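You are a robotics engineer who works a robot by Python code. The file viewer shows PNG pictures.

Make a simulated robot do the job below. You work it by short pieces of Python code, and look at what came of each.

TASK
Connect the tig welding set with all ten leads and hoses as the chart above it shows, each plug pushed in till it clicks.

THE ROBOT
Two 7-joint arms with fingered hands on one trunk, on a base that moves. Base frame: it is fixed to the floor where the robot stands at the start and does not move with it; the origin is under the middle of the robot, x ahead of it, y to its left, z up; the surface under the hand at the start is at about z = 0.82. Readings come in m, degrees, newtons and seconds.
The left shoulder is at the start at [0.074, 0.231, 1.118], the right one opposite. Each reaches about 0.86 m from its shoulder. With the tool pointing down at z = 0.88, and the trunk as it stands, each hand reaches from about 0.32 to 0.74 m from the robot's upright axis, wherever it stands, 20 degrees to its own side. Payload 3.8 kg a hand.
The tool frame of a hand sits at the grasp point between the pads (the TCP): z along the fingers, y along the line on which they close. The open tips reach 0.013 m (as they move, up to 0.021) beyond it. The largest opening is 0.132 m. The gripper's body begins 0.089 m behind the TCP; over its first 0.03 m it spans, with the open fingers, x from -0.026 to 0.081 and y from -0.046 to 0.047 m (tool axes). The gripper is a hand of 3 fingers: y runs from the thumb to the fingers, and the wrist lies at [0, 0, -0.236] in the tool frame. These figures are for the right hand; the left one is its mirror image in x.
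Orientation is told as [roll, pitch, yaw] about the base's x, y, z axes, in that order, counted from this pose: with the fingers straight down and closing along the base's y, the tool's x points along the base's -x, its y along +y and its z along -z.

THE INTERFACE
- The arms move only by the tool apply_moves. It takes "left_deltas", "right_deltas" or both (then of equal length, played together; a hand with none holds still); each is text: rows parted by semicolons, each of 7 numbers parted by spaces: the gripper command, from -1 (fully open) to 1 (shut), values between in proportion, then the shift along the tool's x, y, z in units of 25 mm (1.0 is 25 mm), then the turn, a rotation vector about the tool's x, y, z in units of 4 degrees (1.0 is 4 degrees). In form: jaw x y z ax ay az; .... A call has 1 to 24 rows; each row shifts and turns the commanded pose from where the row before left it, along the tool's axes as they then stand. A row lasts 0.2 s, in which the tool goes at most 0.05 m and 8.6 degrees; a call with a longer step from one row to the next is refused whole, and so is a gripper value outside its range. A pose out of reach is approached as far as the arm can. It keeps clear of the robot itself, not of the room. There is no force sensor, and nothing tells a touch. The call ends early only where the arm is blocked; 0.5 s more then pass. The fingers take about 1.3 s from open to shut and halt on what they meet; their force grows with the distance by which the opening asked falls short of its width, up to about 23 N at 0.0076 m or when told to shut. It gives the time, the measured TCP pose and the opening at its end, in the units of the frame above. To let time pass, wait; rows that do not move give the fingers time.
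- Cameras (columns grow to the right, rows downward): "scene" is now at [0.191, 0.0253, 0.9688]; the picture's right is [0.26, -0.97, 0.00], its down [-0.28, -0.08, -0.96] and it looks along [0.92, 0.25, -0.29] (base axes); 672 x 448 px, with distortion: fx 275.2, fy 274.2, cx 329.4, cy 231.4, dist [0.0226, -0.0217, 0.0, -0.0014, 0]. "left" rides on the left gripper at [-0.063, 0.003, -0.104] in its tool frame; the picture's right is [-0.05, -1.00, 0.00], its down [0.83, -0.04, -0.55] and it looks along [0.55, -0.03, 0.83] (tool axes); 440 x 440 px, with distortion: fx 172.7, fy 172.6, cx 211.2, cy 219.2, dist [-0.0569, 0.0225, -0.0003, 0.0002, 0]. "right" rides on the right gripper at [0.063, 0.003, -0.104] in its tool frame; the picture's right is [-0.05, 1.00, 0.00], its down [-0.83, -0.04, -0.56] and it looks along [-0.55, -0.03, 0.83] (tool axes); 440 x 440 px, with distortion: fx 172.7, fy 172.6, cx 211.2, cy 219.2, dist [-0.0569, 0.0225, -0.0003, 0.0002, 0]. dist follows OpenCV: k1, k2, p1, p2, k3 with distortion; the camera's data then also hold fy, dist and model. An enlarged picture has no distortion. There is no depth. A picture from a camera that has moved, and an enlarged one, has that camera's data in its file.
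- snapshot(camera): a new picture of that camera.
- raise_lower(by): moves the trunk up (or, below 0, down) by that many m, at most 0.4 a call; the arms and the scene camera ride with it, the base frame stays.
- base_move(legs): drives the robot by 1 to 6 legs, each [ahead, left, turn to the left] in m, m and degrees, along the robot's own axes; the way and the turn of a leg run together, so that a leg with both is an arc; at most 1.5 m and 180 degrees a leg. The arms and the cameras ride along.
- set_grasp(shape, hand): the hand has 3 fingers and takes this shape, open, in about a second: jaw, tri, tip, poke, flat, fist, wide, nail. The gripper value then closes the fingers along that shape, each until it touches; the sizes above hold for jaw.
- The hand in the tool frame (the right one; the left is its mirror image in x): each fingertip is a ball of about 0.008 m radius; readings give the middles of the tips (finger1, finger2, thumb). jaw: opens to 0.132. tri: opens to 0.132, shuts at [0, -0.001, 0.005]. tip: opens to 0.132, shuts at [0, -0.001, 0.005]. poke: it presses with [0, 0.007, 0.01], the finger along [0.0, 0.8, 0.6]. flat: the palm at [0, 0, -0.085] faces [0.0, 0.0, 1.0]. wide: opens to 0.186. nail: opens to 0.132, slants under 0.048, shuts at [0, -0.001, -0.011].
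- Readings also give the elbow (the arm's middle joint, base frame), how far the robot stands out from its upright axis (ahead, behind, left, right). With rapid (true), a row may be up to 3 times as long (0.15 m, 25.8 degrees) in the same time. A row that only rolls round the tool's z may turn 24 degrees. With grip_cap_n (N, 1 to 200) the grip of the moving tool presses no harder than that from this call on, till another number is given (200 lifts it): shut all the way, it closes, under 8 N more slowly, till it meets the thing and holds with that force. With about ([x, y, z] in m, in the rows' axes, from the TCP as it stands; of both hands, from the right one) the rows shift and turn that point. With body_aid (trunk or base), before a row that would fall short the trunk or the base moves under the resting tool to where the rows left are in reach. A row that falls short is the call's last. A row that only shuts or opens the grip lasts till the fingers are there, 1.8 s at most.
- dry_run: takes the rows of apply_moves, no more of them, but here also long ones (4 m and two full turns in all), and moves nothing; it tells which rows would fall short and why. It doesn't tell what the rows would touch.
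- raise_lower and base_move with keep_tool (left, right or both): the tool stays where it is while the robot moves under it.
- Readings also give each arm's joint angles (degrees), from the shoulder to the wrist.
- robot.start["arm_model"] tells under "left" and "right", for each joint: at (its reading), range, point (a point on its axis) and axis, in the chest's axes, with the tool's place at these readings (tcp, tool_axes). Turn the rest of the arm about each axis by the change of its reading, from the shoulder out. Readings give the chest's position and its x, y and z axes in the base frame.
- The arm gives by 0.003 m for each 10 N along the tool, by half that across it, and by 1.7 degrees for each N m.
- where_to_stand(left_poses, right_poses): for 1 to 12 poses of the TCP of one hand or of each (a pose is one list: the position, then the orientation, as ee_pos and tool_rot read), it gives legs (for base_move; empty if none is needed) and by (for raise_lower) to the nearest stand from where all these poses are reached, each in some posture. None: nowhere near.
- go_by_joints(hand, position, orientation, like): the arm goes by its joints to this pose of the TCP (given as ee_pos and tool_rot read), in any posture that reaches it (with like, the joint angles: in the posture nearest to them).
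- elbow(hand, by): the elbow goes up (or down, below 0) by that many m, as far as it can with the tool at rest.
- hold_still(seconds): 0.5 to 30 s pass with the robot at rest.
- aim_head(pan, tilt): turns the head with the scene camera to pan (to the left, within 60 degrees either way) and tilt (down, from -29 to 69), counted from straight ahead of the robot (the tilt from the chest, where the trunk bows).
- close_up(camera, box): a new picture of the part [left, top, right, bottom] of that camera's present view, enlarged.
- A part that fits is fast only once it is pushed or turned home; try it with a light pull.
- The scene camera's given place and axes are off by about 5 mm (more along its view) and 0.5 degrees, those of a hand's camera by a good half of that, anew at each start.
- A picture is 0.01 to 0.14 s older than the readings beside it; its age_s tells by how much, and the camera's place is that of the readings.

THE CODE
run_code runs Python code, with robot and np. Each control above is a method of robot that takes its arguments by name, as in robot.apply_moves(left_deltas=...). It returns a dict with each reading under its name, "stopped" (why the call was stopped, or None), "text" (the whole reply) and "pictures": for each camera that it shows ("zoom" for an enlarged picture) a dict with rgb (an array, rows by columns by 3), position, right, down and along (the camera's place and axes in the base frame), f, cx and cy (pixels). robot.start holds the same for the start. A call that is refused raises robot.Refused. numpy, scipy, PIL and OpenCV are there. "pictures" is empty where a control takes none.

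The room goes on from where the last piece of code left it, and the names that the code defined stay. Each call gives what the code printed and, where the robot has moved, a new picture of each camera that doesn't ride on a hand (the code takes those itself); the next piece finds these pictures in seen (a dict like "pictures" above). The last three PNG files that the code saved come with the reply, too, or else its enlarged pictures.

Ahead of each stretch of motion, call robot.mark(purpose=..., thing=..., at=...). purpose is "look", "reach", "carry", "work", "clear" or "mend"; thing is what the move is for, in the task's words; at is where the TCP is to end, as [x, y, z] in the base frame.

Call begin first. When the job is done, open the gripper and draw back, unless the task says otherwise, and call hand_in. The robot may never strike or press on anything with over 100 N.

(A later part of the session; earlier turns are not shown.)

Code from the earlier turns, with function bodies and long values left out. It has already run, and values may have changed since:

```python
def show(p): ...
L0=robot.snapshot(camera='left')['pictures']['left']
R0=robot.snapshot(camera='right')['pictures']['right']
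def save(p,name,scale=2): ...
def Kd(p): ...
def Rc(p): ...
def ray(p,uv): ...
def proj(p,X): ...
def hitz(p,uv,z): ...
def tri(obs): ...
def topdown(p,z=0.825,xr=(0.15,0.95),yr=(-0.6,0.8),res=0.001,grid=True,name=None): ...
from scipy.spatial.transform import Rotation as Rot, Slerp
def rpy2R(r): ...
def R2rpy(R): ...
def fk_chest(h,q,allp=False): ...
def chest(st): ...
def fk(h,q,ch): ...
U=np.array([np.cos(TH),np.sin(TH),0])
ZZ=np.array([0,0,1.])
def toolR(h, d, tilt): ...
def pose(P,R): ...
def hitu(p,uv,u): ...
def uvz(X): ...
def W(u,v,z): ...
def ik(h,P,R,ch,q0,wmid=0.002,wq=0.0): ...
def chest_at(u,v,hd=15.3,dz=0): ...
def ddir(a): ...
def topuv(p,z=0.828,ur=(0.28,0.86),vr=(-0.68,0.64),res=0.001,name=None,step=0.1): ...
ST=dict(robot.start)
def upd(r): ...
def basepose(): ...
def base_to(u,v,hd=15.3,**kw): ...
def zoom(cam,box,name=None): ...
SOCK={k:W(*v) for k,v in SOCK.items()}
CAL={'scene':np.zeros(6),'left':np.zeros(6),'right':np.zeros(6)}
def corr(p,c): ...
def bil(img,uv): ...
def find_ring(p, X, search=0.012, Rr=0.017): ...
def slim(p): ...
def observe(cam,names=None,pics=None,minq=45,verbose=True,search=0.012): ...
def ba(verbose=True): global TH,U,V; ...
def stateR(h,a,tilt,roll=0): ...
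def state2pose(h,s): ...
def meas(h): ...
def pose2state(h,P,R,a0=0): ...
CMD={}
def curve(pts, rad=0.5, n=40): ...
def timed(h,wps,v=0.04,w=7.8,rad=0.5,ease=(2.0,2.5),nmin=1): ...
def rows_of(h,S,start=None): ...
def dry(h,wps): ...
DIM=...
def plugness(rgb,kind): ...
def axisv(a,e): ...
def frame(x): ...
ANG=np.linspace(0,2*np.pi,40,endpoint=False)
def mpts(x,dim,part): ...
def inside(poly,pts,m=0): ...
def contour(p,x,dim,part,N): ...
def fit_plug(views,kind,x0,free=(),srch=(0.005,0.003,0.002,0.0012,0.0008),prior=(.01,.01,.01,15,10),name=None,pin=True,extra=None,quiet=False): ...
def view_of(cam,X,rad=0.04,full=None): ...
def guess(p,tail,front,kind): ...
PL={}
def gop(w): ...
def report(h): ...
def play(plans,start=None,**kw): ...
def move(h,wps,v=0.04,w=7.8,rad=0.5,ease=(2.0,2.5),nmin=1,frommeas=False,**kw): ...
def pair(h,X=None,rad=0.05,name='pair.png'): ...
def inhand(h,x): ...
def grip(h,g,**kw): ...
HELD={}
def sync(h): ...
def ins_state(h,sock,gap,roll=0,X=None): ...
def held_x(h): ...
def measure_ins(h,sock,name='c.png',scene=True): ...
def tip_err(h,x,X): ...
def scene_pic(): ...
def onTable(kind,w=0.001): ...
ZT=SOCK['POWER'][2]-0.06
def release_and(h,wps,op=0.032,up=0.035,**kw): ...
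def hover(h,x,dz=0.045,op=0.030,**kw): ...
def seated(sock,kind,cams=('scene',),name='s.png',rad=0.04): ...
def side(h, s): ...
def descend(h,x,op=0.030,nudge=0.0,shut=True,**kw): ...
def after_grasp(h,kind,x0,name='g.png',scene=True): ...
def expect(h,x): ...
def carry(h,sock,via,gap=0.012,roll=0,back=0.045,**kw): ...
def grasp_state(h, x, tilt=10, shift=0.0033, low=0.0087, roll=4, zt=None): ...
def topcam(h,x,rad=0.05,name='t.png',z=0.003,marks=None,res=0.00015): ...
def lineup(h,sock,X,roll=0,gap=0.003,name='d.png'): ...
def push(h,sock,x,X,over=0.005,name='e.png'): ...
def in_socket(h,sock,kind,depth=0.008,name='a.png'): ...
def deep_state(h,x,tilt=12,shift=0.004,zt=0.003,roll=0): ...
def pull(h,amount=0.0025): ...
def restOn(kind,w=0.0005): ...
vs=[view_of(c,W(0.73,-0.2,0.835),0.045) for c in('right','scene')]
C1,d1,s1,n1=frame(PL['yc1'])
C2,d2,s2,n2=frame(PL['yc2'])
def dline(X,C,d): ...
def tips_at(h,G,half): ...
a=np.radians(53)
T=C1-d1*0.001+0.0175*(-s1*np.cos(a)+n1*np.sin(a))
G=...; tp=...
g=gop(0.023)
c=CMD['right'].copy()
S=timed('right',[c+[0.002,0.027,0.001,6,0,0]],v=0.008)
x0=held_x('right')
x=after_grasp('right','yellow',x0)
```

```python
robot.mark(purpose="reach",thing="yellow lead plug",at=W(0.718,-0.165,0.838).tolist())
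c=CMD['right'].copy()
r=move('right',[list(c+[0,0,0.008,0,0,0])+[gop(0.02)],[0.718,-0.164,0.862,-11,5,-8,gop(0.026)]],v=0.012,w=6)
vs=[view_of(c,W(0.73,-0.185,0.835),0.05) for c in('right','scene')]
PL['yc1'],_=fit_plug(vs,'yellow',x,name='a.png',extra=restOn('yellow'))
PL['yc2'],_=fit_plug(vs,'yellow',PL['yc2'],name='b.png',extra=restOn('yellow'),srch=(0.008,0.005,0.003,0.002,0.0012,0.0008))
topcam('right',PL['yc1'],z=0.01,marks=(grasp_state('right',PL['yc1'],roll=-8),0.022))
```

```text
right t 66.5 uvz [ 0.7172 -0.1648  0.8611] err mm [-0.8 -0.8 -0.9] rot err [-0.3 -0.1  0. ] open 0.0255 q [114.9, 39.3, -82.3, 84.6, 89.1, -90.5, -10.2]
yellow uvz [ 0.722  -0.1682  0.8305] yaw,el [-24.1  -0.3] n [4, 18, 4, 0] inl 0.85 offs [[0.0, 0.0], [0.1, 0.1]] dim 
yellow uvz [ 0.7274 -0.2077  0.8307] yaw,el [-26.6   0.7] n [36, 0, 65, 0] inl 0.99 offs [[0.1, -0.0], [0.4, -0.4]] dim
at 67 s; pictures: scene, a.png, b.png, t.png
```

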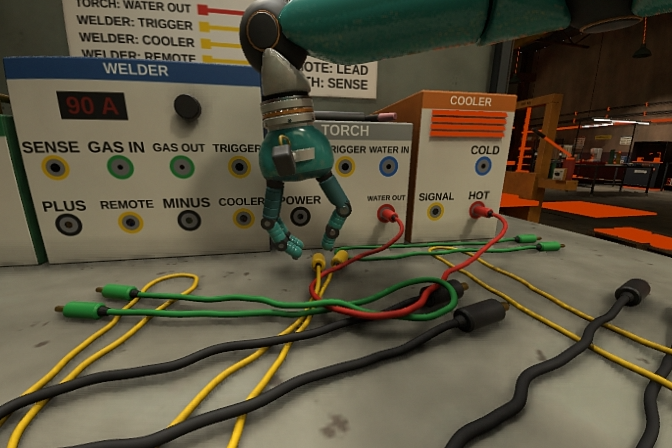

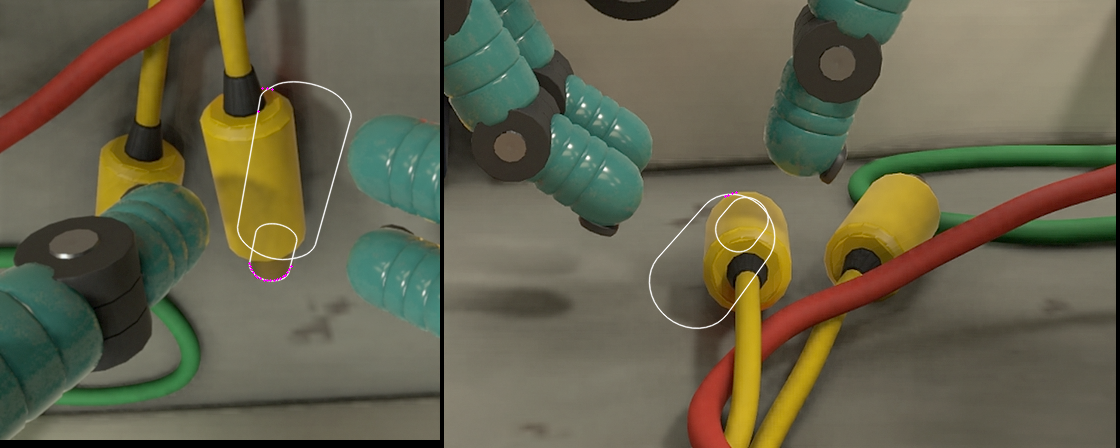

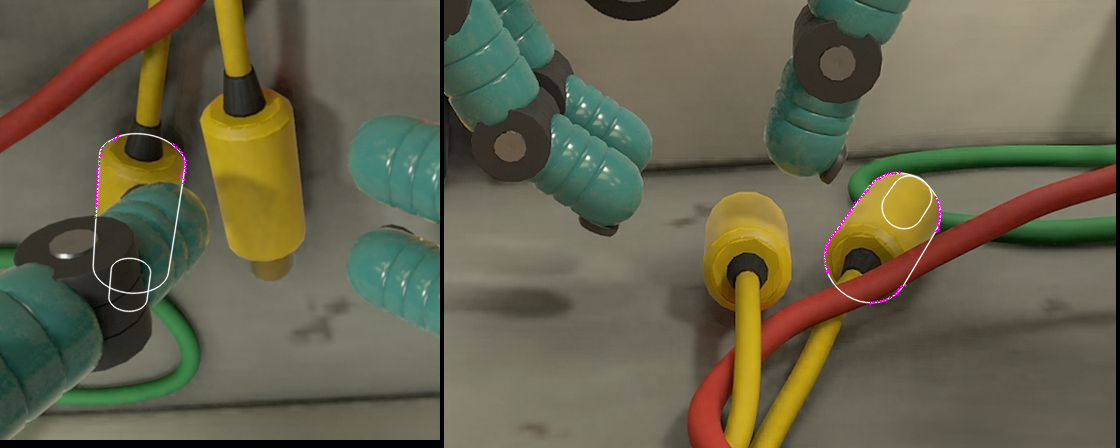

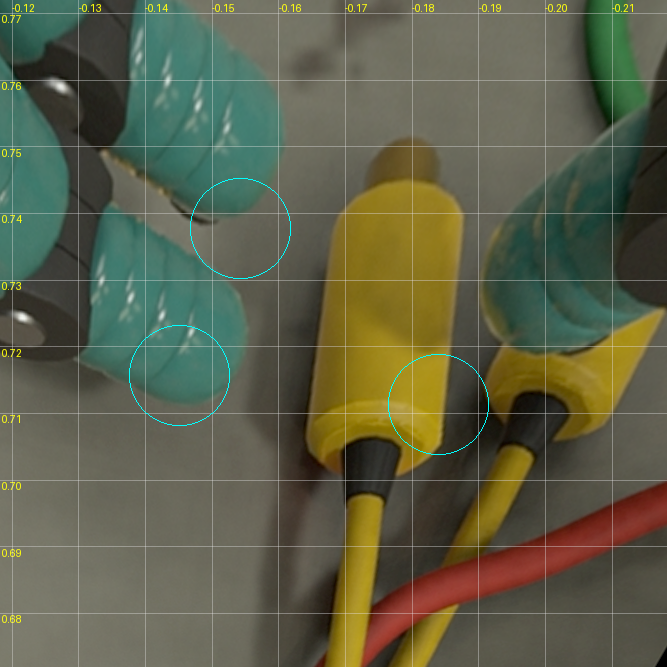

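```python
PL['yc1'],_=fit_plug(vs,'yellow',[0.720,-0.176,0.8328,-7,-8],name='a.png',extra=restOn('yellow'))
C1,d1,s1,n1=frame(PL['yc1']); C2,d2,s2,n2=frame(PL['yc2'])
def dcyl(X,C,d,L,r):
    e=X-C; a=abs(e@d)-(L/2-0.001); b=np.linalg.norm(e-d*(e@d))-(r-0.001); return np.hypot(max(a,0),max(b,0))-0.001
sh=0.0015; M=C1-d1*sh
for ang in range(20,56):
    a=np.radians(ang); T=M+0.0175*(-s1*np.cos(a)+n1*np.sin(a))
    if dcyl(T-s1*0.002,C2,d2,0.036,0.0095)>0.0085: break
hF=ZT+0.0105; b=np.arcsin((hF-M[2])/0.017); F=M+0.017*(s1*np.cos(b)+n1*np.sin(b))
roll=-np.degrees(np.arctan2(T[2]-F[2],np.linalg.norm((T-F)[:2]))); R=stateR('right',PL['yc1'][3],5,roll)
G=np.r_[uvz((T+F)/2-R[:,2]*0.0045),PL['yc1'][3],5,roll]; half=np.linalg.norm(T-F)/2
tp=tips_at('right',G,half+0.002); print(ang,np.degrees(b),G,half,tp[:,2]-ZT,[round(dline(t,C1,d1),4) for t in tp])
```

```text
yellow uvz [ 0.7204 -0.1751  0.8325] yaw,el [-8.2 -6.6] n [83, 19, 79, 0] inl 0.98 offs [[0.0, 0.1], [0.2, -0.1]] dim 
42 -4.304706743255457 [  0.7197  -0.1712   0.842   -8.2234   5.     -23.2721] 0.016325270984299284 [0.0083 0.0102 0.0247] [np.float64(0.0188), np.float64(0.019), np.float64(0.0195)]
at 67 s; pictures: a.png
```

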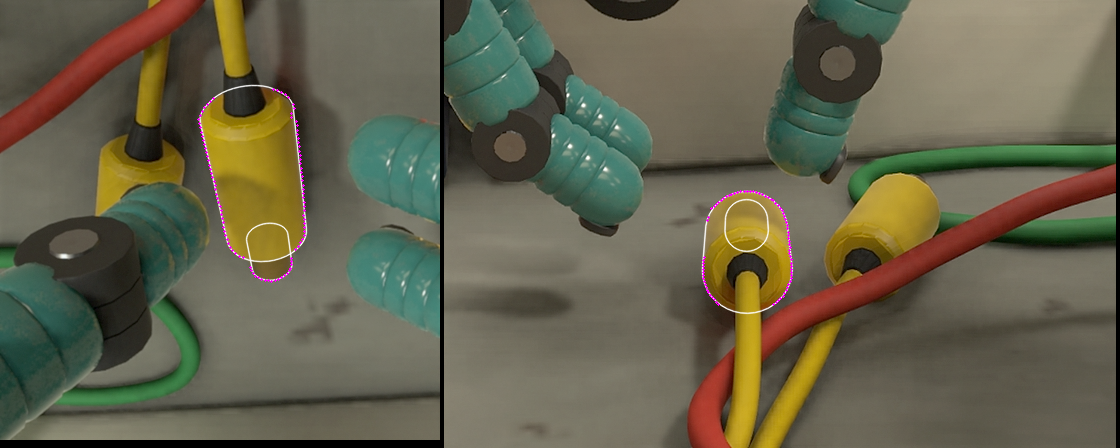

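```python
half=0.021; yaw=PL['yc1'][3]
def by_thumb(T,yaw,tilt,roll,half): R=stateR('right',yaw,tilt,roll); return np.r_[uvz(T-R@np.array([0,-half,0.004])),yaw,tilt,roll]
M=C1+d1*0.014; T1=M-s1*0.0168; T1[2]=ZT+0.0165; print(dcyl(T1-s1*0.002,C2,d2,0.036,0.0095),dline(T1,C1,d1))
A=by_thumb(T1,yaw,6,-9,half)
T2=T1+s1*0.012; T2[2]=ZT+0.014; B=by_thumb(T2,yaw+3,6,-5,half)
T3=T2-d1*0.016; T3[2]=ZT+0.012; Cc=by_thumb(T3,yaw+5,7,-2,half)
for s_ in(A,B,Cc): print(s_,tips_at('right',s_,half)[:,2]-ZT)
sync('right'); g=gop(0.026)
r=move('right',[list(A+[0,0,0.012,0,0,0])+[g],list(A)+[g],list(B)+[g],list(Cc)+[g]],v=0.007,w=4,rad=0.3,ease=(1,2))
print(ST['right_fingertips'])
x0=expect('right',PL['yc1']); x0[1]-=0.003; x0[3]+=5
vs=[view_of(c,W(*x0[:3]),0.045) for c in('right','scene')]
PL['yc1'],_=fit_plug(vs,'yellow',x0,name='a.png',extra=restOn('yellow'),srch=(0.007,0.005,0.003,0.002,0.0012,0.0008)); print(inhand('right',PL['yc1']))
```

```text
0.004734493255790113 0.017998668657035564
[ 0.7344 -0.1725  0.8381 -8.2234  6.     -9.    ] [0.0077 0.0102 0.0165]
[ 0.735  -0.1607  0.8371 -5.2234  6.     -5.    ] [0.0081 0.0106 0.014 ]
[ 0.7185 -0.1585  0.8362 -3.2234  7.     -2.    ] [0.0081 0.011  0.012 ]
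right t 68.9 uvz [ 0.7186 -0.1583  0.8367] err mm [0.1 0.2 0.5] rot err [ 0.2 -0.  -0.1] open 0.0259 q [111.8, 42.6, -82.2, 90.0, 85.7, -81.8, -15.2]
[[0.0122, 0.0211, 0.005], [-0.0122, 0.0199, 0.0048], [0.0005, -0.0224, 0.0029]]
yellow uvz [ 0.7208 -0.1602  0.8322] yaw,el [ 6.4 -6.3] n [68, 16, 52, 0] inl 0.99 offs [[0.2, -0.1], [0.8, -0.1]] dim 
(array([-0.0018, -0.0017,  0.0048]), array([-0.9595,  0.1725,  0.2228]))
at 69 s; pictures: scene, a.png
```

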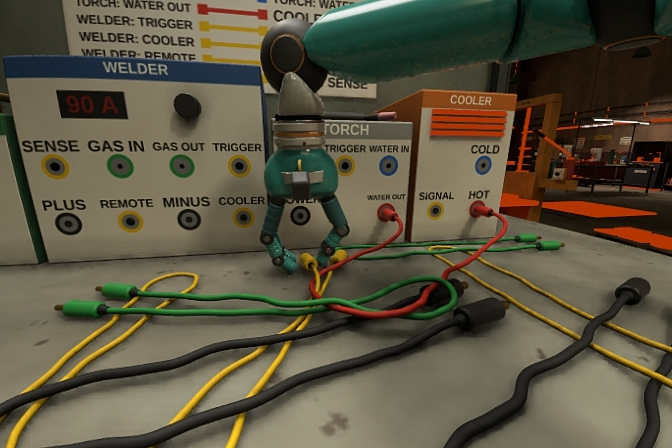

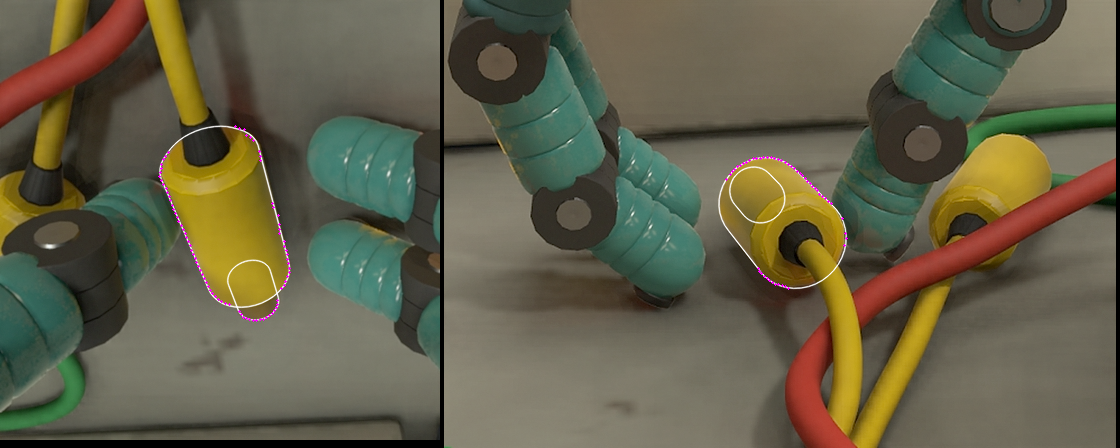

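```python
c=CMD['right']+[-0.002,-0.001,0,7,0,0]
S=timed('right',[c],v=0.005,w=4,ease=(1,1))
r=play({'right':np.r_[S,[np.r_[S[-1][:6],1.0]]]})
x=after_grasp('right','yellow',PL['yc1'])
```

```text
right t 71.0 uvz [ 0.7167 -0.1595  0.8374] err mm [ 0.2 -0.   1.2] rot err [ 0.4  0.  -0.1] open 0.0134 q [111.3, 43.8, -81.8, 91.5, 85.5, -81.0, -21.9]
[[0.0118, 0.0148, 0.005], [-0.0118, 0.0152, 0.0053], [0.0002, -0.0158, 0.0043]]
yellow uvz [ 0.7213 -0.1596  0.8318] yaw,el [ 5.7 -7. ] n [56, 14, 56, 0] inl 0.9 offs [[-0.0, -0.1], [-0.3, -0.5]] dim 
in hand [-3.8 -0.2  6.1] [-0.97   0.038  0.241]
at 71 s; pictures: scene, g.png
```

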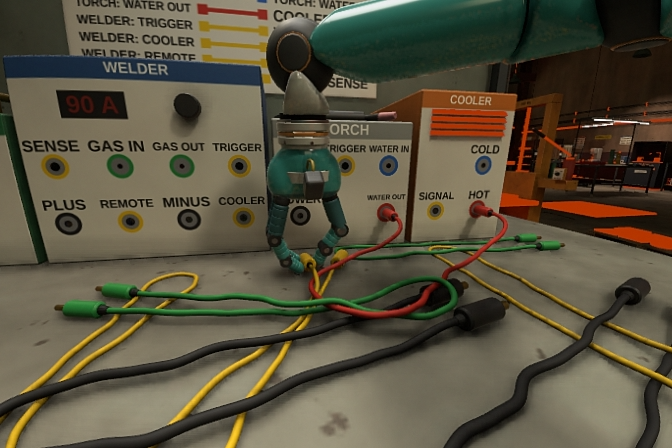

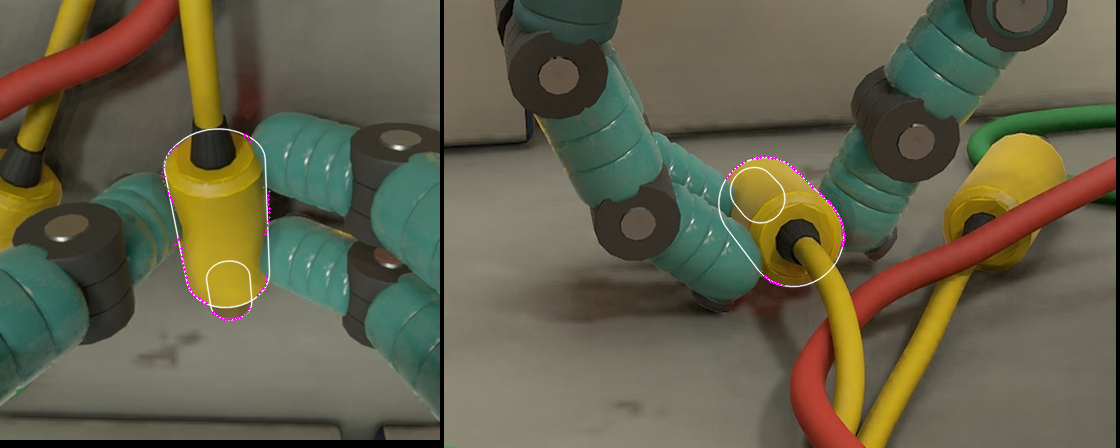

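```python
robot.mark(purpose="carry",thing="yellow plug to WELDER: COOLER",at=W(*ins_state('right','WCOOL',0)[:3]).tolist())
r=carry('right','WCOOL',[list(CMD['right']+[0,0.005,0.03,0,0,0])],v=0.028,back=0.03)
print(ST['right_fingertips'])
x,X=measure_ins('right','WCOOL')
x,X=lineup('right','WCOOL',X)
```

```text
right t 73.0 uvz [ 0.7639 -0.067   0.8842] err mm [ 0.9  1.7 -1.7] rot err [-0.3 -0.1 -0. ] open 0.0139 q [117.5, 28.2, -80.2, 73.0, 82.7, -82.3, -17.7]
[[0.0118, 0.0148, 0.005], [-0.0118, 0.0152, 0.0053], [0.0002, -0.0158, 0.0043]]
yellow uvz [ 0.7693 -0.0684  0.8792] yaw,el [ 1.2 -0.4] n [40, 9, 20, 0] inl 0.86 offs [[-0.0, -0.1], [-0.1, -0.8]] dim 
ring (np.float64(16.78), 57) vs model [-0.  -1.6 -2. ] | tip-socket mm [-10.8   2.9   0.1] in hand [-4.1 -1.2  6.2] [-0.966  0.06   0.25 ]
right t 73.9 uvz [ 0.7713 -0.0699  0.8847] err mm [-0.4 -0.7  0.9] rot err [0.1 0.3 0.4] open 0.0139 q [117.3, 28.0, -80.0, 71.4, 82.6, -82.0, -18.1]
yellow uvz [ 0.7776 -0.0693  0.8806] yaw,el [ 0.2 -0.7] n [44, 12, 67, 0] inl 0.83 offs [[-0.0, 0.1], [-0.6, 0.3]] dim 
ring (np.float64(16.64), 46) vs model [-0.  -0.5  0.8] | tip-socket mm [-2.6  0.4 -1.4] in hand [-5.   0.9  5.5] [-0.965  0.057  0.256]
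at 74 s; pictures: scene, c.png, d.png
```

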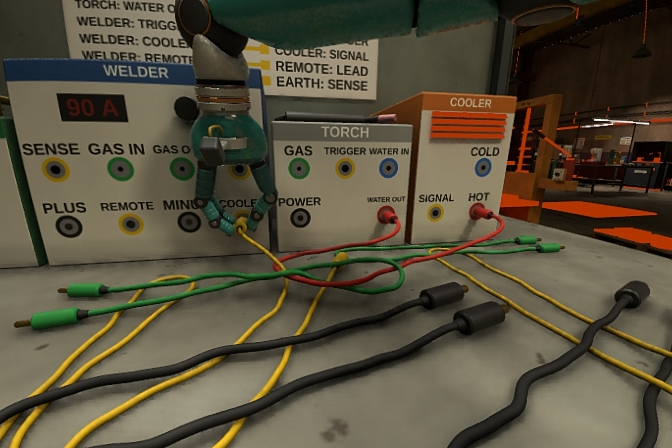

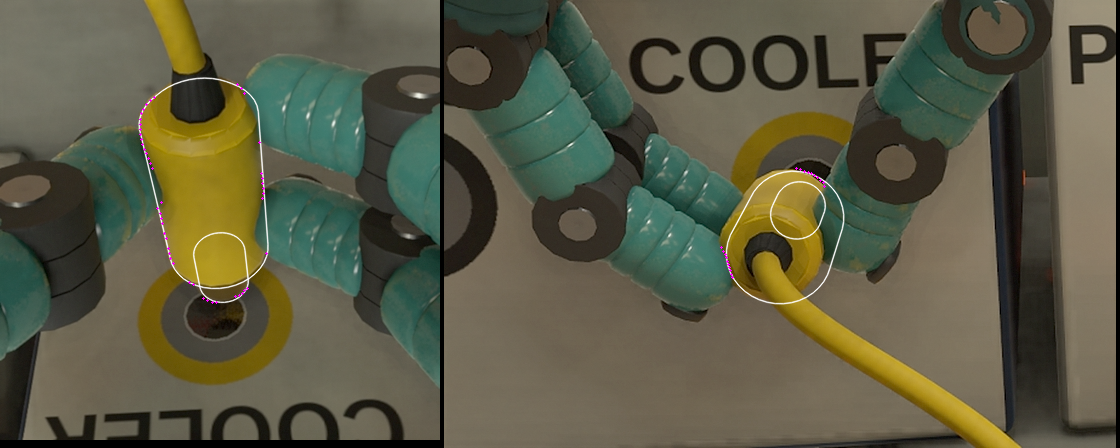

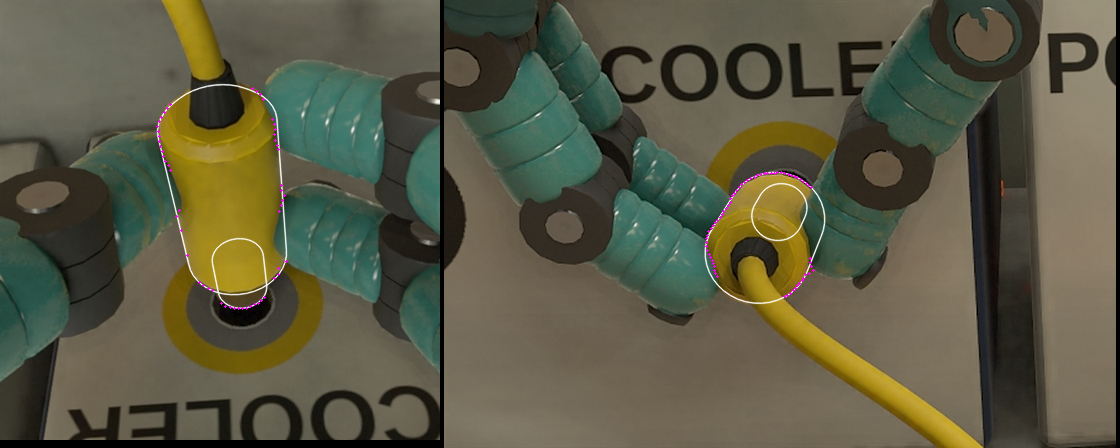

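```python
MOUNT={}
def cam_in_tool(h,p):
    P,R=meas(h); return R.T@(p['position']-P),R.T@Rc(p)
full=robot.snapshot(camera='right')['pictures']['right']; print(cam_in_tool('right',full))
fl=robot.snapshot(camera='left')['pictures']['left']; print(cam_in_tool('left',fl))
X=X-0.0003*ZZ
x,X=push('right','WCOOL',x,X,over=0.0055)
full=robot.snapshot(camera='right')['pictures']['right']; print(cam_in_tool('right',full))
fl=robot.snapshot(camera='left')['pictures']['left']; print(cam_in_tool('left',fl))
```

```text
(array([ 0.0629,  0.0035, -0.1037]), array([[-0.0556, -0.8313, -0.553 ],
       [ 0.9985, -0.0468, -0.03  ],
       [-0.0009, -0.5538,  0.8327]]))
(array([-0.0627,  0.0034, -0.1033]), array([[-0.0519,  0.8316,  0.553 ],
       [-0.9987, -0.0432, -0.0288],
       [-0.0001, -0.5537,  0.8327]]))
right t 75.6 uvz [ 0.7858 -0.0697  0.8862] err mm [-4.5 -0.1  1.3] rot err [0.1 0.4 0.4] open 0.0141 q [117.3, 26.6, -79.6, 66.6, 82.8, -81.8, -21.5]
[[0.0118, 0.0148, 0.005], [-0.0118, 0.0152, 0.0053], [0.0002, -0.0158, 0.0043]]
yellow uvz [ 0.7908 -0.0695  0.8808] yaw,el [ 0.9 -0. ] n [49, 0, 54, 0] inl 0.79 offs [[-0.1, -0.1], [-0.4, -0.4]] dim 
ring (np.float64(16.78), 34) vs model [-0.  -0.1 -0.4] | tip-socket mm [10.7  0.2  0.3] in hand [-3.6  0.5  6.4] [-0.967  0.069  0.243]
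(array([ 0.0641,  0.003 , -0.103 ]), array([[-0.0542, -0.8311, -0.5534],
       [ 0.9985, -0.0465, -0.0281],
       [-0.0024, -0.5541,  0.8324]]))
(array([-0.0623,  0.0037, -0.1016]), array([[-0.0512,  0.8304,  0.5549],
       [-0.9987, -0.0429, -0.0279],
       [ 0.0007, -0.5556,  0.8315]]))
at 76 s; pictures: scene, e.png
```

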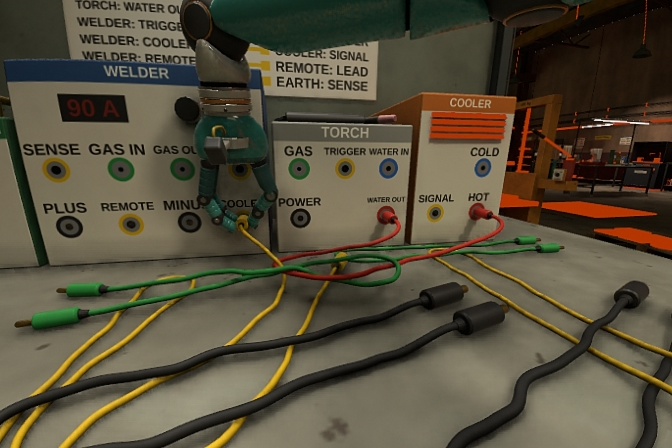

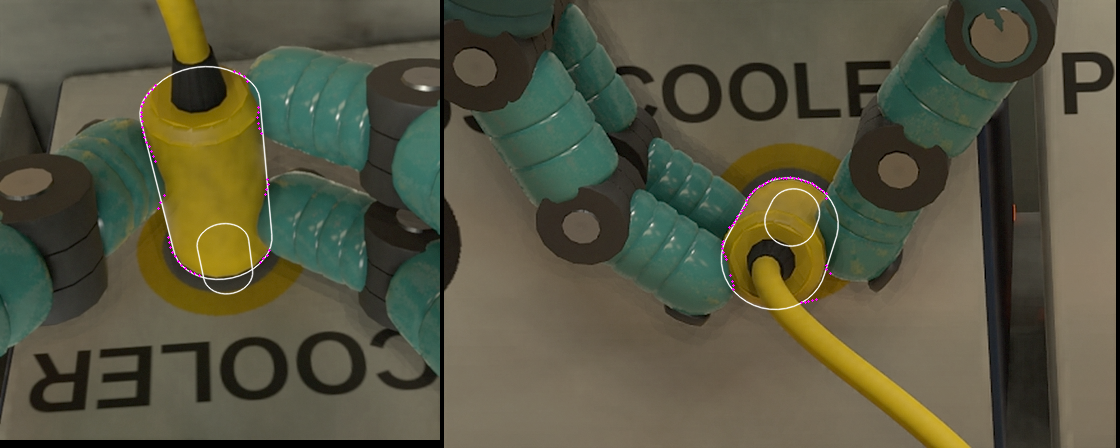

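```python
MS={'right':[],'left':[]}
for h,pp in(('right',full),('left',fl)): MS[h].append(cam_in_tool(h,pp))
for h,pp in(('right',R0),('left',L0)):
    P=np.array(robot.start[h+'_ee_pos']);R=rpy2R(robot.start[h+'_tool_rot']); MS[h].append((R.T@(pp['position']-P),R.T@Rc(pp)))
MS['right'].append((np.array([0.0629,0.0035,-0.1037]),MS['right'][0][1])); MS['left'].append((np.array([-0.0627,0.0034,-0.1033]),MS['left'][0][1]))
def mount(h):
    sx=1 if h=='right' else -1
    t=(np.sum([m[0] for m in MS[h]],0)+3*np.array([0.063*sx,0.003,-0.104]))/(len(MS[h])+3); return t,Rot.from_matrix([m[1] for m in MS[h]]).mean().as_matrix()
FUSED={}
def fuse(h):
    # average the TCP reading with the hand camera's pose reading; returns the full picture with the fused pose
    full=robot.snapshot(camera=h)['pictures'][h]; key=(ST['time_s'],)
    if FUSED.get(h,(None,))[0]!=key:
        MS[h].append(cam_in_tool(h,full)); t,Rm=mount(h); P,R=meas(h)
        R2=Rc(full)@Rm.T; Rf=Rot.from_matrix([R,R2]).mean().as_matrix(); Pf=(P+full['position']-R2@t)/2
        ST[h+'_ee_pos']=Pf.tolist(); ST[h+'_tool_rot']=R2rpy(Rf).tolist(); FUSED[h]=(key,Pf+Rf@t,Rf@Rm)
    return setpose(h,full)
def setpose(h,p):
    q=dict(p); q['position']=FUSED[h][1]; q['right'],q['down'],q['along']=FUSED[h][2].T; return q
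_view_of=view_of
def view_of(cam,X,rad=0.04,full=None):
    full=robot.snapshot(camera=cam)['pictures'][cam] if cam=='scene' else fuse(cam)
    fc=corr(full,CAL[cam]); H,Wd=full['rgb'].shape[:2]
    R=Rc(fc); vv=X-fc['position']; vv/=np.linalg.norm(vv); e1=np.cross(vv,R[:,1]); e1/=np.linalg.norm(e1); e2=np.cross(vv,e1)
    uv=proj(fc,X+rad*(np.cos(ANG)[:,None]*e1+np.sin(ANG)[:,None]*e2)); lo=np.clip(uv.min(0),0,[Wd,H]);hi=np.clip(uv.max(0),0,[Wd,H])
    p=zoom(cam,[lo[0],lo[1],hi[0],hi[1]])
    if cam!='scene': p=setpose(cam,p)
    p=corr(p,CAL[cam]); p['sig']=0.0014 if cam=='scene' else 0.0002; return p
def sync(h):
    fuse(h); CMD[h]=pose2state(h,*meas(h),a0=CMD[h][3] if h in CMD else 0)
def measure_ins(h,sock,name='c.png',scene=True):
    fuse(h); kind=HELD[h][0]; x0=held_x(h); Lb,rb,Lp,rp=DIM[kind]
    vs=[view_of(h,W(*x0[:3])+0.008*U,0.04)]
    if scene: vs.append(view_of('scene',W(*x0[:3])+0.01*U,0.045))
    x,_=fit_plug(vs,kind,x0,name=name,prior=(.002,.003,.002,5,4),srch=(0.004,0.003,0.002,0.0012,0.0008))
    HELD[h]=(kind,*inhand(h,x)); X=None
    if sock:
        p=view_of(h,SOCK[sock],0.028); r=find_ring(p,SOCK[sock],0.005); X=SOCK[sock]
        if r and r[2]>=25 and abs(r[1]-0.0167)<0.0005:
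            wq=0.6 if r[2]>=45 else 0.2; X=p['position']+(r[3]-p['position'])*(1+wq*(0.0167/r[1]-1))
        C,d,_,_=frame(x); tip=C+d*(Lb/2+Lp)
        print('ring',None if r is None else (round(r[1]*1000,2),r[2]),'vs model',(uvz(X-SOCK[sock])*1000).round(1),'| tip-socket mm',(uvz(tip-X)*1000).round(1),'in hand',(HELD[h][1]*1000).round(1),HELD[h][2].round(3))
    return x,X
pull('right',0.003)
x,X=measure_ins('right','WCOOL')
s=scene_pic()
a=zoom('scene',[260,220,440,340]); save(a,'b.png',1.6)
topuv(s,ur=(0.4,0.82),vr=(-0.65,0.25),res=0.0006,name='t.png',z=ZT+0.006)
```

```text
right t 76.5 uvz [ 0.7837 -0.0695  0.8869] err mm [0.9 0.1 2. ] rot err [ 0.3 -0.1  0.2] open 0.0141 q [117.2, 27.2, -79.6, 68.2, 82.1, -81.7, -20.2]
hand came back mm 2.1
yellow uvz [ 0.7899 -0.0697  0.8813] yaw,el [ 1. -0.] n [47, 0, 54, 0] inl 0.83 offs [[-0.0, 0.0], [-0.4, -0.1]] dim 
ring (np.float64(16.89), 36) vs model [-0.2 -0.2 -0.3] | tip-socket mm [10.1  0.1  0.7] in hand [-4.9  0.5  6.1] [-0.965  0.073  0.252]
at 76 s; pictures: scene, c.png, b.png, t.png
```

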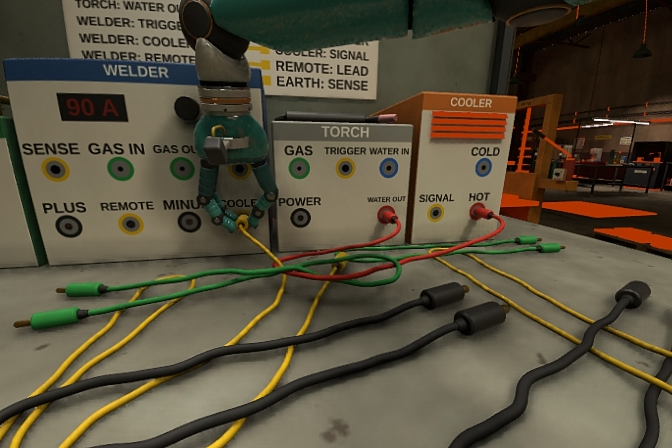

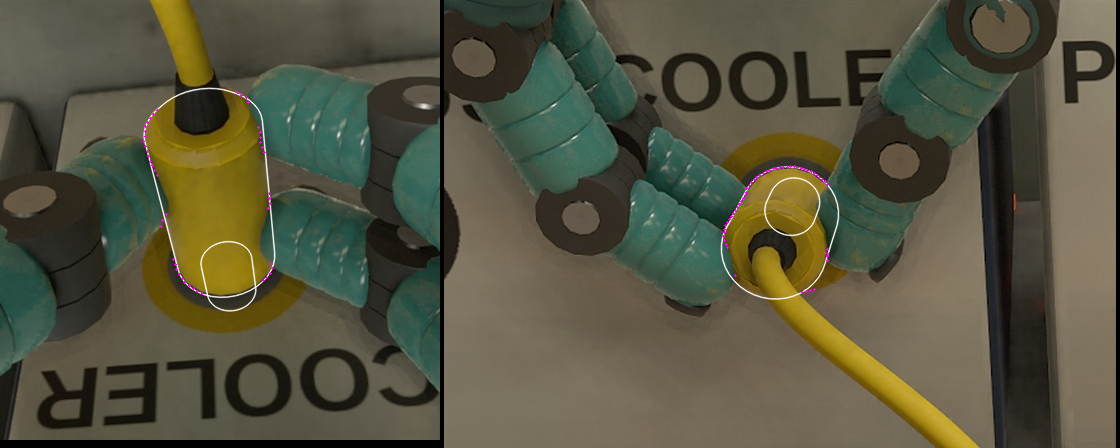

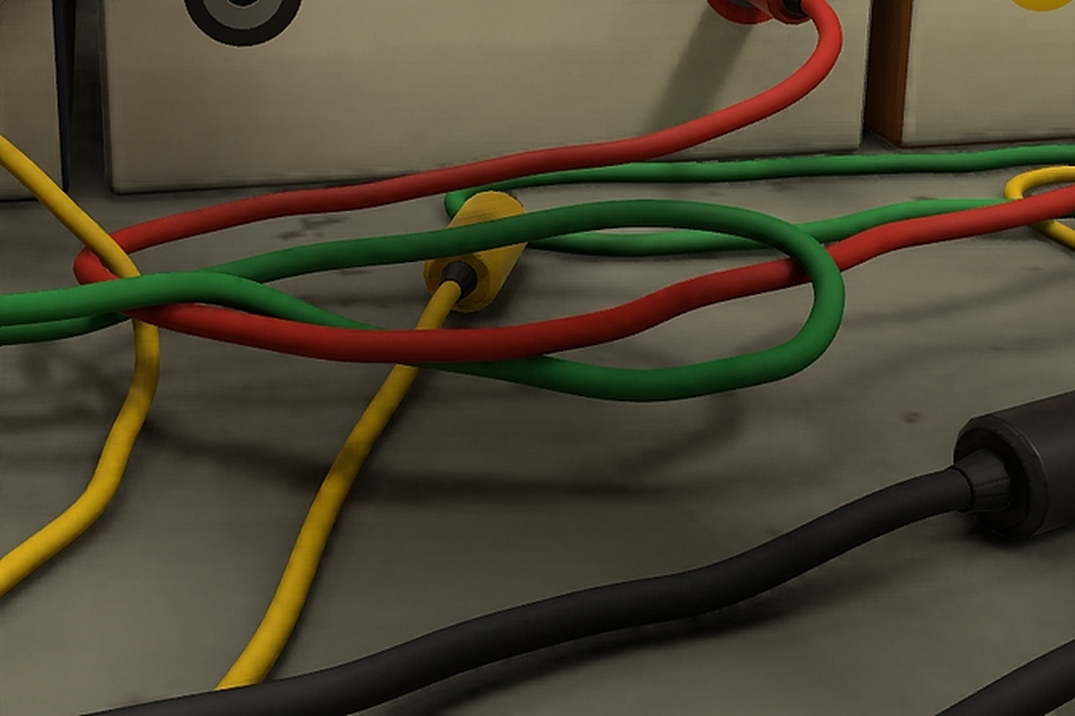

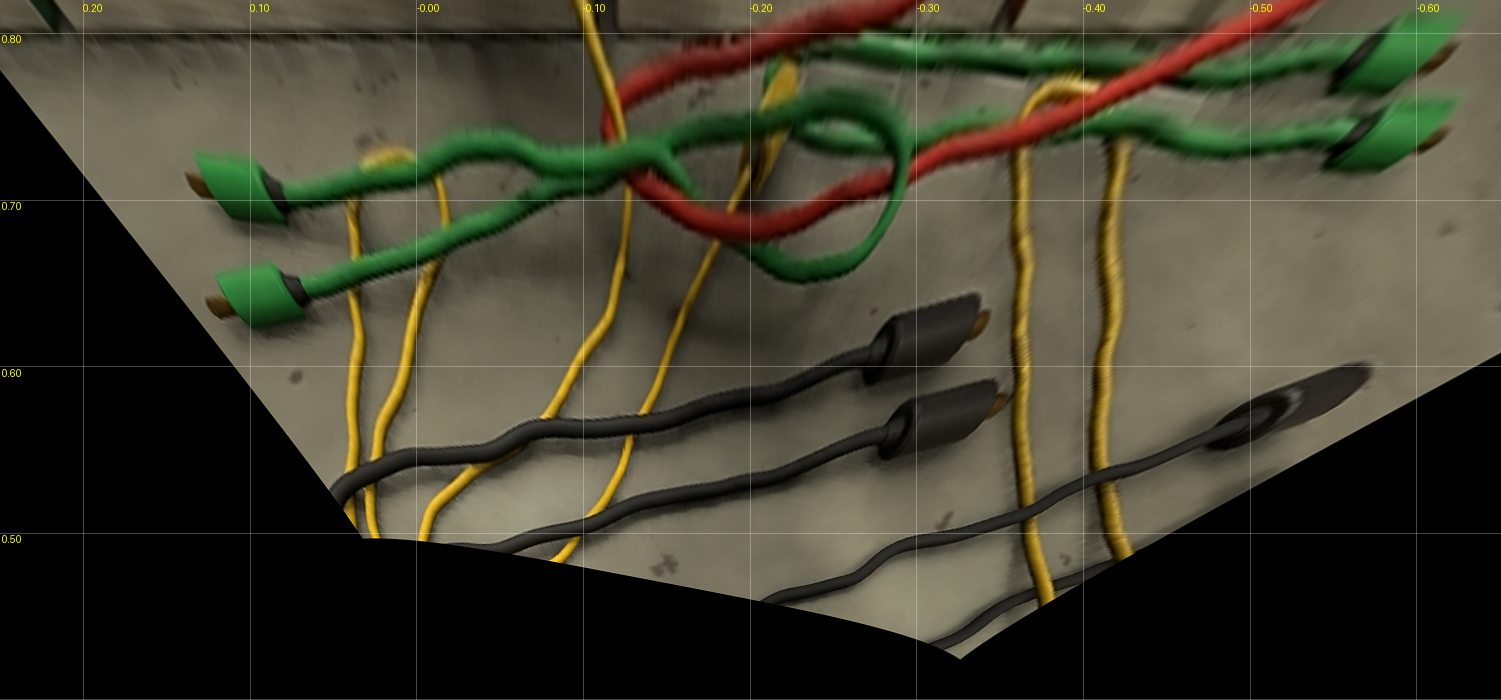

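```python
x=PL['yc2']
robot.mark(purpose="reach",thing="second yellow plug",at=W(*x[:3]).tolist())
r=release_and('right',[[0.712,-0.203,0.905,-26,10,0,gop(0.030)]],rad=0.7)
vs=[view_of(c,W(0.70,-0.2,0.84),0.09) for c in('right','scene')]
save(np.clip(255*(vs[0]['rgb']/255.)**0.7,0,255).astype(np.uint8),'a.png',2); save(np.clip(255*(vs[1]['rgb']/255.)**0.7,0,255).astype(np.uint8),'b.png',2)
vv=[view_of(c,W(*x[:3]),0.045) for c in('right','scene')]
PL['yc2'],_=fit_plug(vv,'yellow',x,name='c.png',extra=restOn('yellow'))
seated('WCOOL','yellow',name=None)
```

```text
right t 79.3 uvz [ 0.7137 -0.2036  0.9027] err mm [ 1.7 -0.6 -2.3] rot err [ 0.4 -0.1  0.5] open 0.0296 q [115.4, 51.5, -78.8, 97.6, 88.2, -87.7, 6.4]
yellow uvz [ 0.7274 -0.2081  0.8305] yaw,el [-26.6   0.2] n [70, 23, 52, 0] inl 0.94 offs [[0.0, -0.0], [0.2, -0.4]] dim 
WCOOL gap mm -0.0 ring 58
at 79 s; pictures: scene, a.png, b.png, c.png
```

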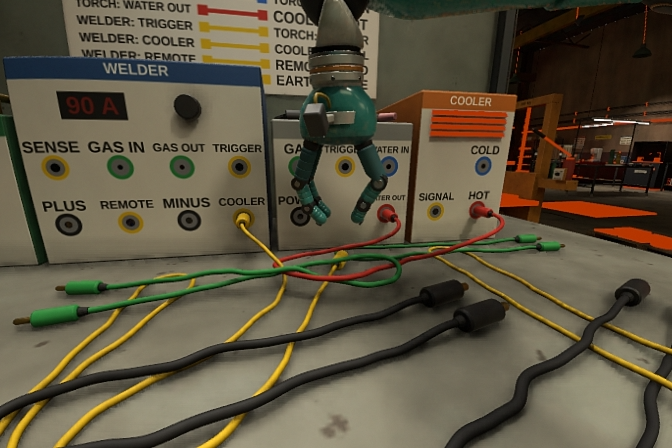

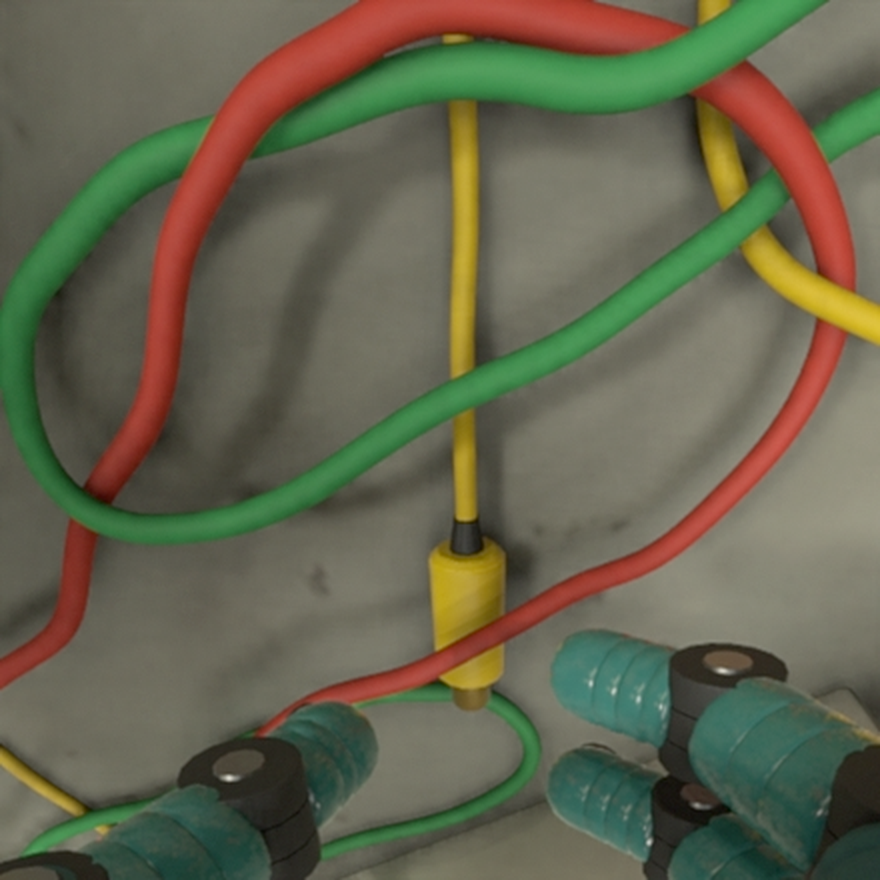

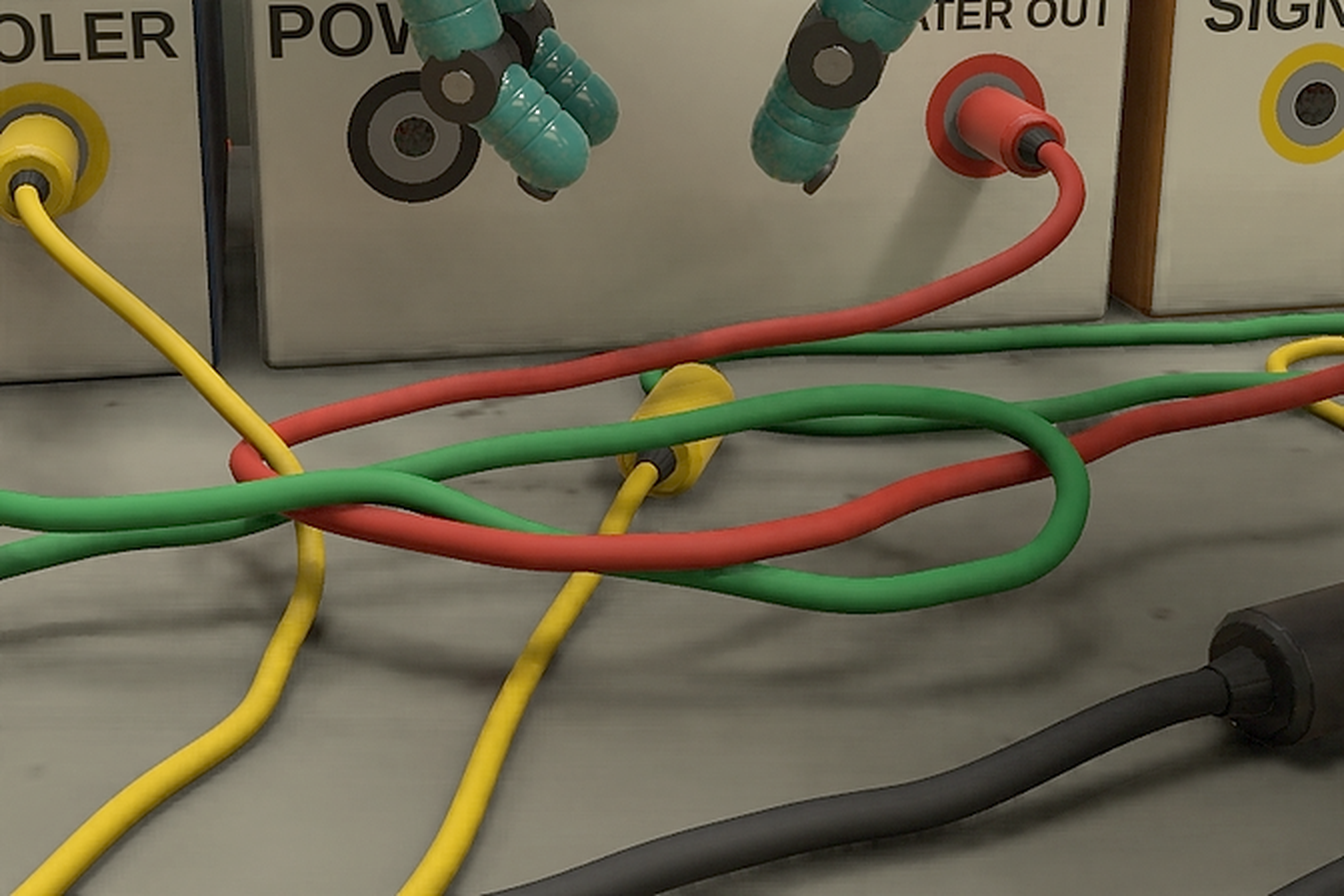

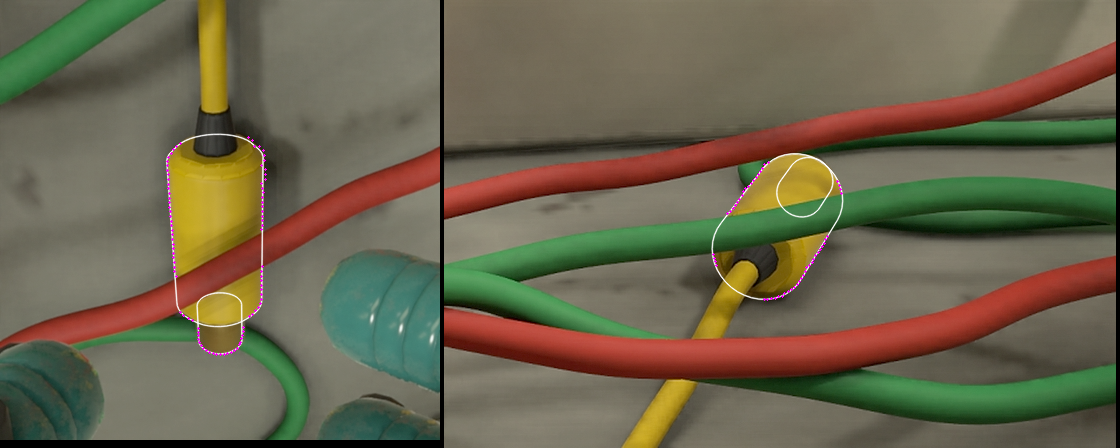

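```python
def curve3d(p1,pts1,p2,pts2,sc1=2,sc2=2):
    pts2=np.array(pts2,float)/sc2; t=np.r_[0,np.cumsum(np.linalg.norm(np.diff(pts2,axis=0),axis=1))]; tt=np.linspace(0,t[-1],600)
    D2=ray(p2,np.c_[np.interp(tt,t,pts2[:,0]),np.interp(tt,t,pts2[:,1])]); out=[]
    for q in np.array(pts1,float)/sc1:
        d1=ray(p1,q); b=p2['position']-p1['position']; n=np.cross(d1,D2); dist=np.abs(n@b)/np.linalg.norm(n,axis=1); j=dist.argmin()
        tpar=np.cross(b,D2[j])@n[j]/(n[j]@n[j]); out.append(np.r_[uvz(p1['position']+d1*tpar),dist[j]])
    return np.array(out)
red=curve3d(vs[0],[(830,350),(770,455),(660,555),(560,595),(470,645),(380,685),(290,715)],vs[1],[(245,450),(270,430),(400,398),(520,380),(650,358),(780,333),(900,308),(1000,265),(1060,215)])
grn=curve3d(vs[0],[(650,290),(560,350),(460,395),(330,480),(180,530)],vs[1],[(300,495),(400,470),(520,443),(640,432),(760,410),(860,398),(980,410),(1050,440)])
C,d,s_,n_=frame(PL['yc2'])
for c in(red,grn):
    print(c); print([(round((W(*q[:3])-C)@d*1000),round((W(*q[:3])-C)@s_*1000),round((q[2]-ZT)*1000)) for q in c])
```

```text
[[ 0.7047 -0.1183  0.8428  0.    ]
 [ 0.7193 -0.1318  0.8415  0.0001]
 [ 0.7292 -0.1588  0.842   0.0001]
 [ 0.7251 -0.1827  0.8459  0.0001]
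 [ 0.7251 -0.2068  0.8488  0.0001]
 [ 0.7218 -0.2304  0.8532  0.    ]
 [ 0.7152 -0.2519  0.859   0.    ]]
[(-60, 70, 22), (-41, 65, 21), (-20, 45, 21), (-13, 22, 25), (-2, 0, 28), (5, -22, 32), (9, -45, 38)]
[[ 0.6784 -0.1458  0.8455  0.0001]
 [ 0.6785 -0.1634  0.8483  0.    ]
 [ 0.6756 -0.1826  0.8505  0.    ]
 [ 0.6757 -0.2118  0.8533  0.    ]
 [ 0.6686 -0.244   0.8547  0.    ]]
[(-72, 34, 25), (-64, 18, 27), (-58, 0, 30), (-44, -27, 32), (-36, -58, 34)]
at 79 s; pictures: none, as the robot has not moved
```

```python
G=grasp_state('right',PL['yc2'],tilt=9,roll=2,shift=0.004,low=0.0087); sync('right'); g=gop(0.030)
dd=np.r_[uvz(d*[1,1,0]),0,0,0]; A=G-dd*0.031+[0,0,0,8,0,0]
r=move('right',[list(A+[0,0,0.042,0,0,0])+[g],list(A+[0,0,0.006,0,0,0])+[g],list(G+[0,0,0.002,0,0,0]-dd*0.006)+[g],list(G)+[g]],v=0.016,rad=0.35,ease=(1.5,3))
vv=[view_of(c,W(*PL['yc2'][:3]),0.045) for c in('right','scene')]
x,_=fit_plug(vv,'yellow',PL['yc2'],name='c.png',extra=restOn('yellow')); print(inhand('right',x),ST['right_fingertips'])
```

```text
right t 81.4 uvz [ 0.7215 -0.2059  0.8393] err mm [-1.5  0.2  3.5] rot err [-0.2  0.4 -0.1] open 0.0304 q [108.9, 50.0, -81.1, 95.6, 83.2, -81.1, 6.8]
yellow uvz [ 0.73   -0.2133  0.8312] yaw,el [-25.    2.3] n [73, 1, 34, 0] inl 0.9 offs [[-0.0, 0.0], [-0.4, -0.2]] dim 
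(array([-0.0092, -0.0023,  0.0094]), array([-0.9932,  0.0329,  0.1113])) [[0.0121, 0.0238, 0.0051], [-0.0119, 0.0247, 0.0047], [0.0, -0.0242, 0.0036]]
at 81 s; pictures: scene, c.png
```

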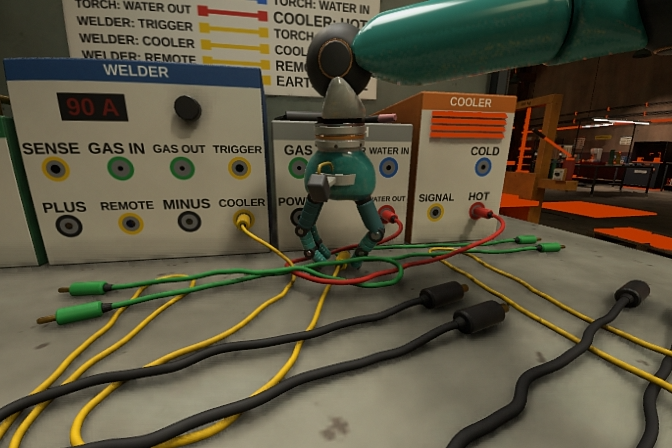

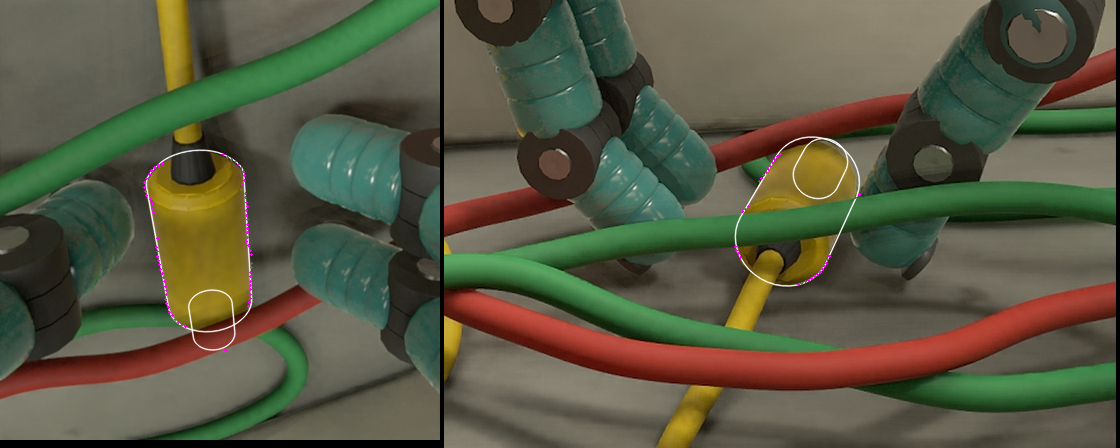

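```python
def adjust(h,x,extra_down=0.0008,v=0.005,**kw):
    # move by the measured difference between the wanted grasp pose and the present one
    G=grasp_state(h,x,**kw); now=pose2state(h,*meas(h),a0=CMD[h][3]); dlt=G-now; dlt[2]-=extra_down
    return move(h,[CMD[h]+dlt],v=v,w=4,ease=(1,1.5))
def look_plug(h,kind,x0,name='c.png',rest=True,**kw):
    vv=[view_of(c,W(*x0[:3]),0.045) for c in(h,'scene')]
    x,_=fit_plug(vv,kind,x0,name=name,extra=restOn(kind,0.001) if rest else None,**kw); c,d=inhand(h,x); print('in tool',(c*1000).round(1),d.round(3)); return x
adjust('right',x,tilt=10,roll=2,shift=0.0035,low=0.0087)
x=look_plug('right','yellow',x)
c,d=inhand('right',x)
if -0.0052<c[0]<-0.001 and abs(c[1])<0.003 and c[2]<0.008:
    grip('right',1.0); x=after_grasp('right','yellow',expect('right',x))
```

```text
right t 82.3 uvz [ 0.7257 -0.2104  0.837 ] err mm [-1.7  0.5  5.2] rot err [-0.2  0.2 -0. ] open 0.0304 q [108.5, 50.8, -81.5, 96.5, 81.4, -80.1, 5.3]
yellow uvz [ 0.7296 -0.2128  0.8309] yaw,el [-23.9   0.4] n [74, 1, 44, 0] inl 0.87 offs [[0.0, 0.0], [0.4, 0.2]] dim 
in tool [-3.3 -0.8  6.1] [-0.985  0.015  0.172]
right t 83.8 uvz [ 0.7247 -0.2112  0.8356] err mm [-2.7 -0.2  3.8] rot err [-0.4  0.3 -0.2] open 0.0144 q [108.5, 50.9, -81.5, 96.5, 81.4, -80.2, 5.3]
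[[0.0121, 0.0161, 0.0046], [-0.012, 0.0143, 0.0055], [-0.0006, -0.0135, 0.0037]]
yellow uvz [ 0.7292 -0.2122  0.8308] yaw,el [-26.7  -1. ] n [51, 1, 31, 0] inl 0.83 offs [[0.0, -0.0], [0.1, -0.2]] dim 
in hand [-3.3  1.   5.9] [-0.98  -0.031  0.195]
at 84 s; pictures: scene, c.png, g.png
```

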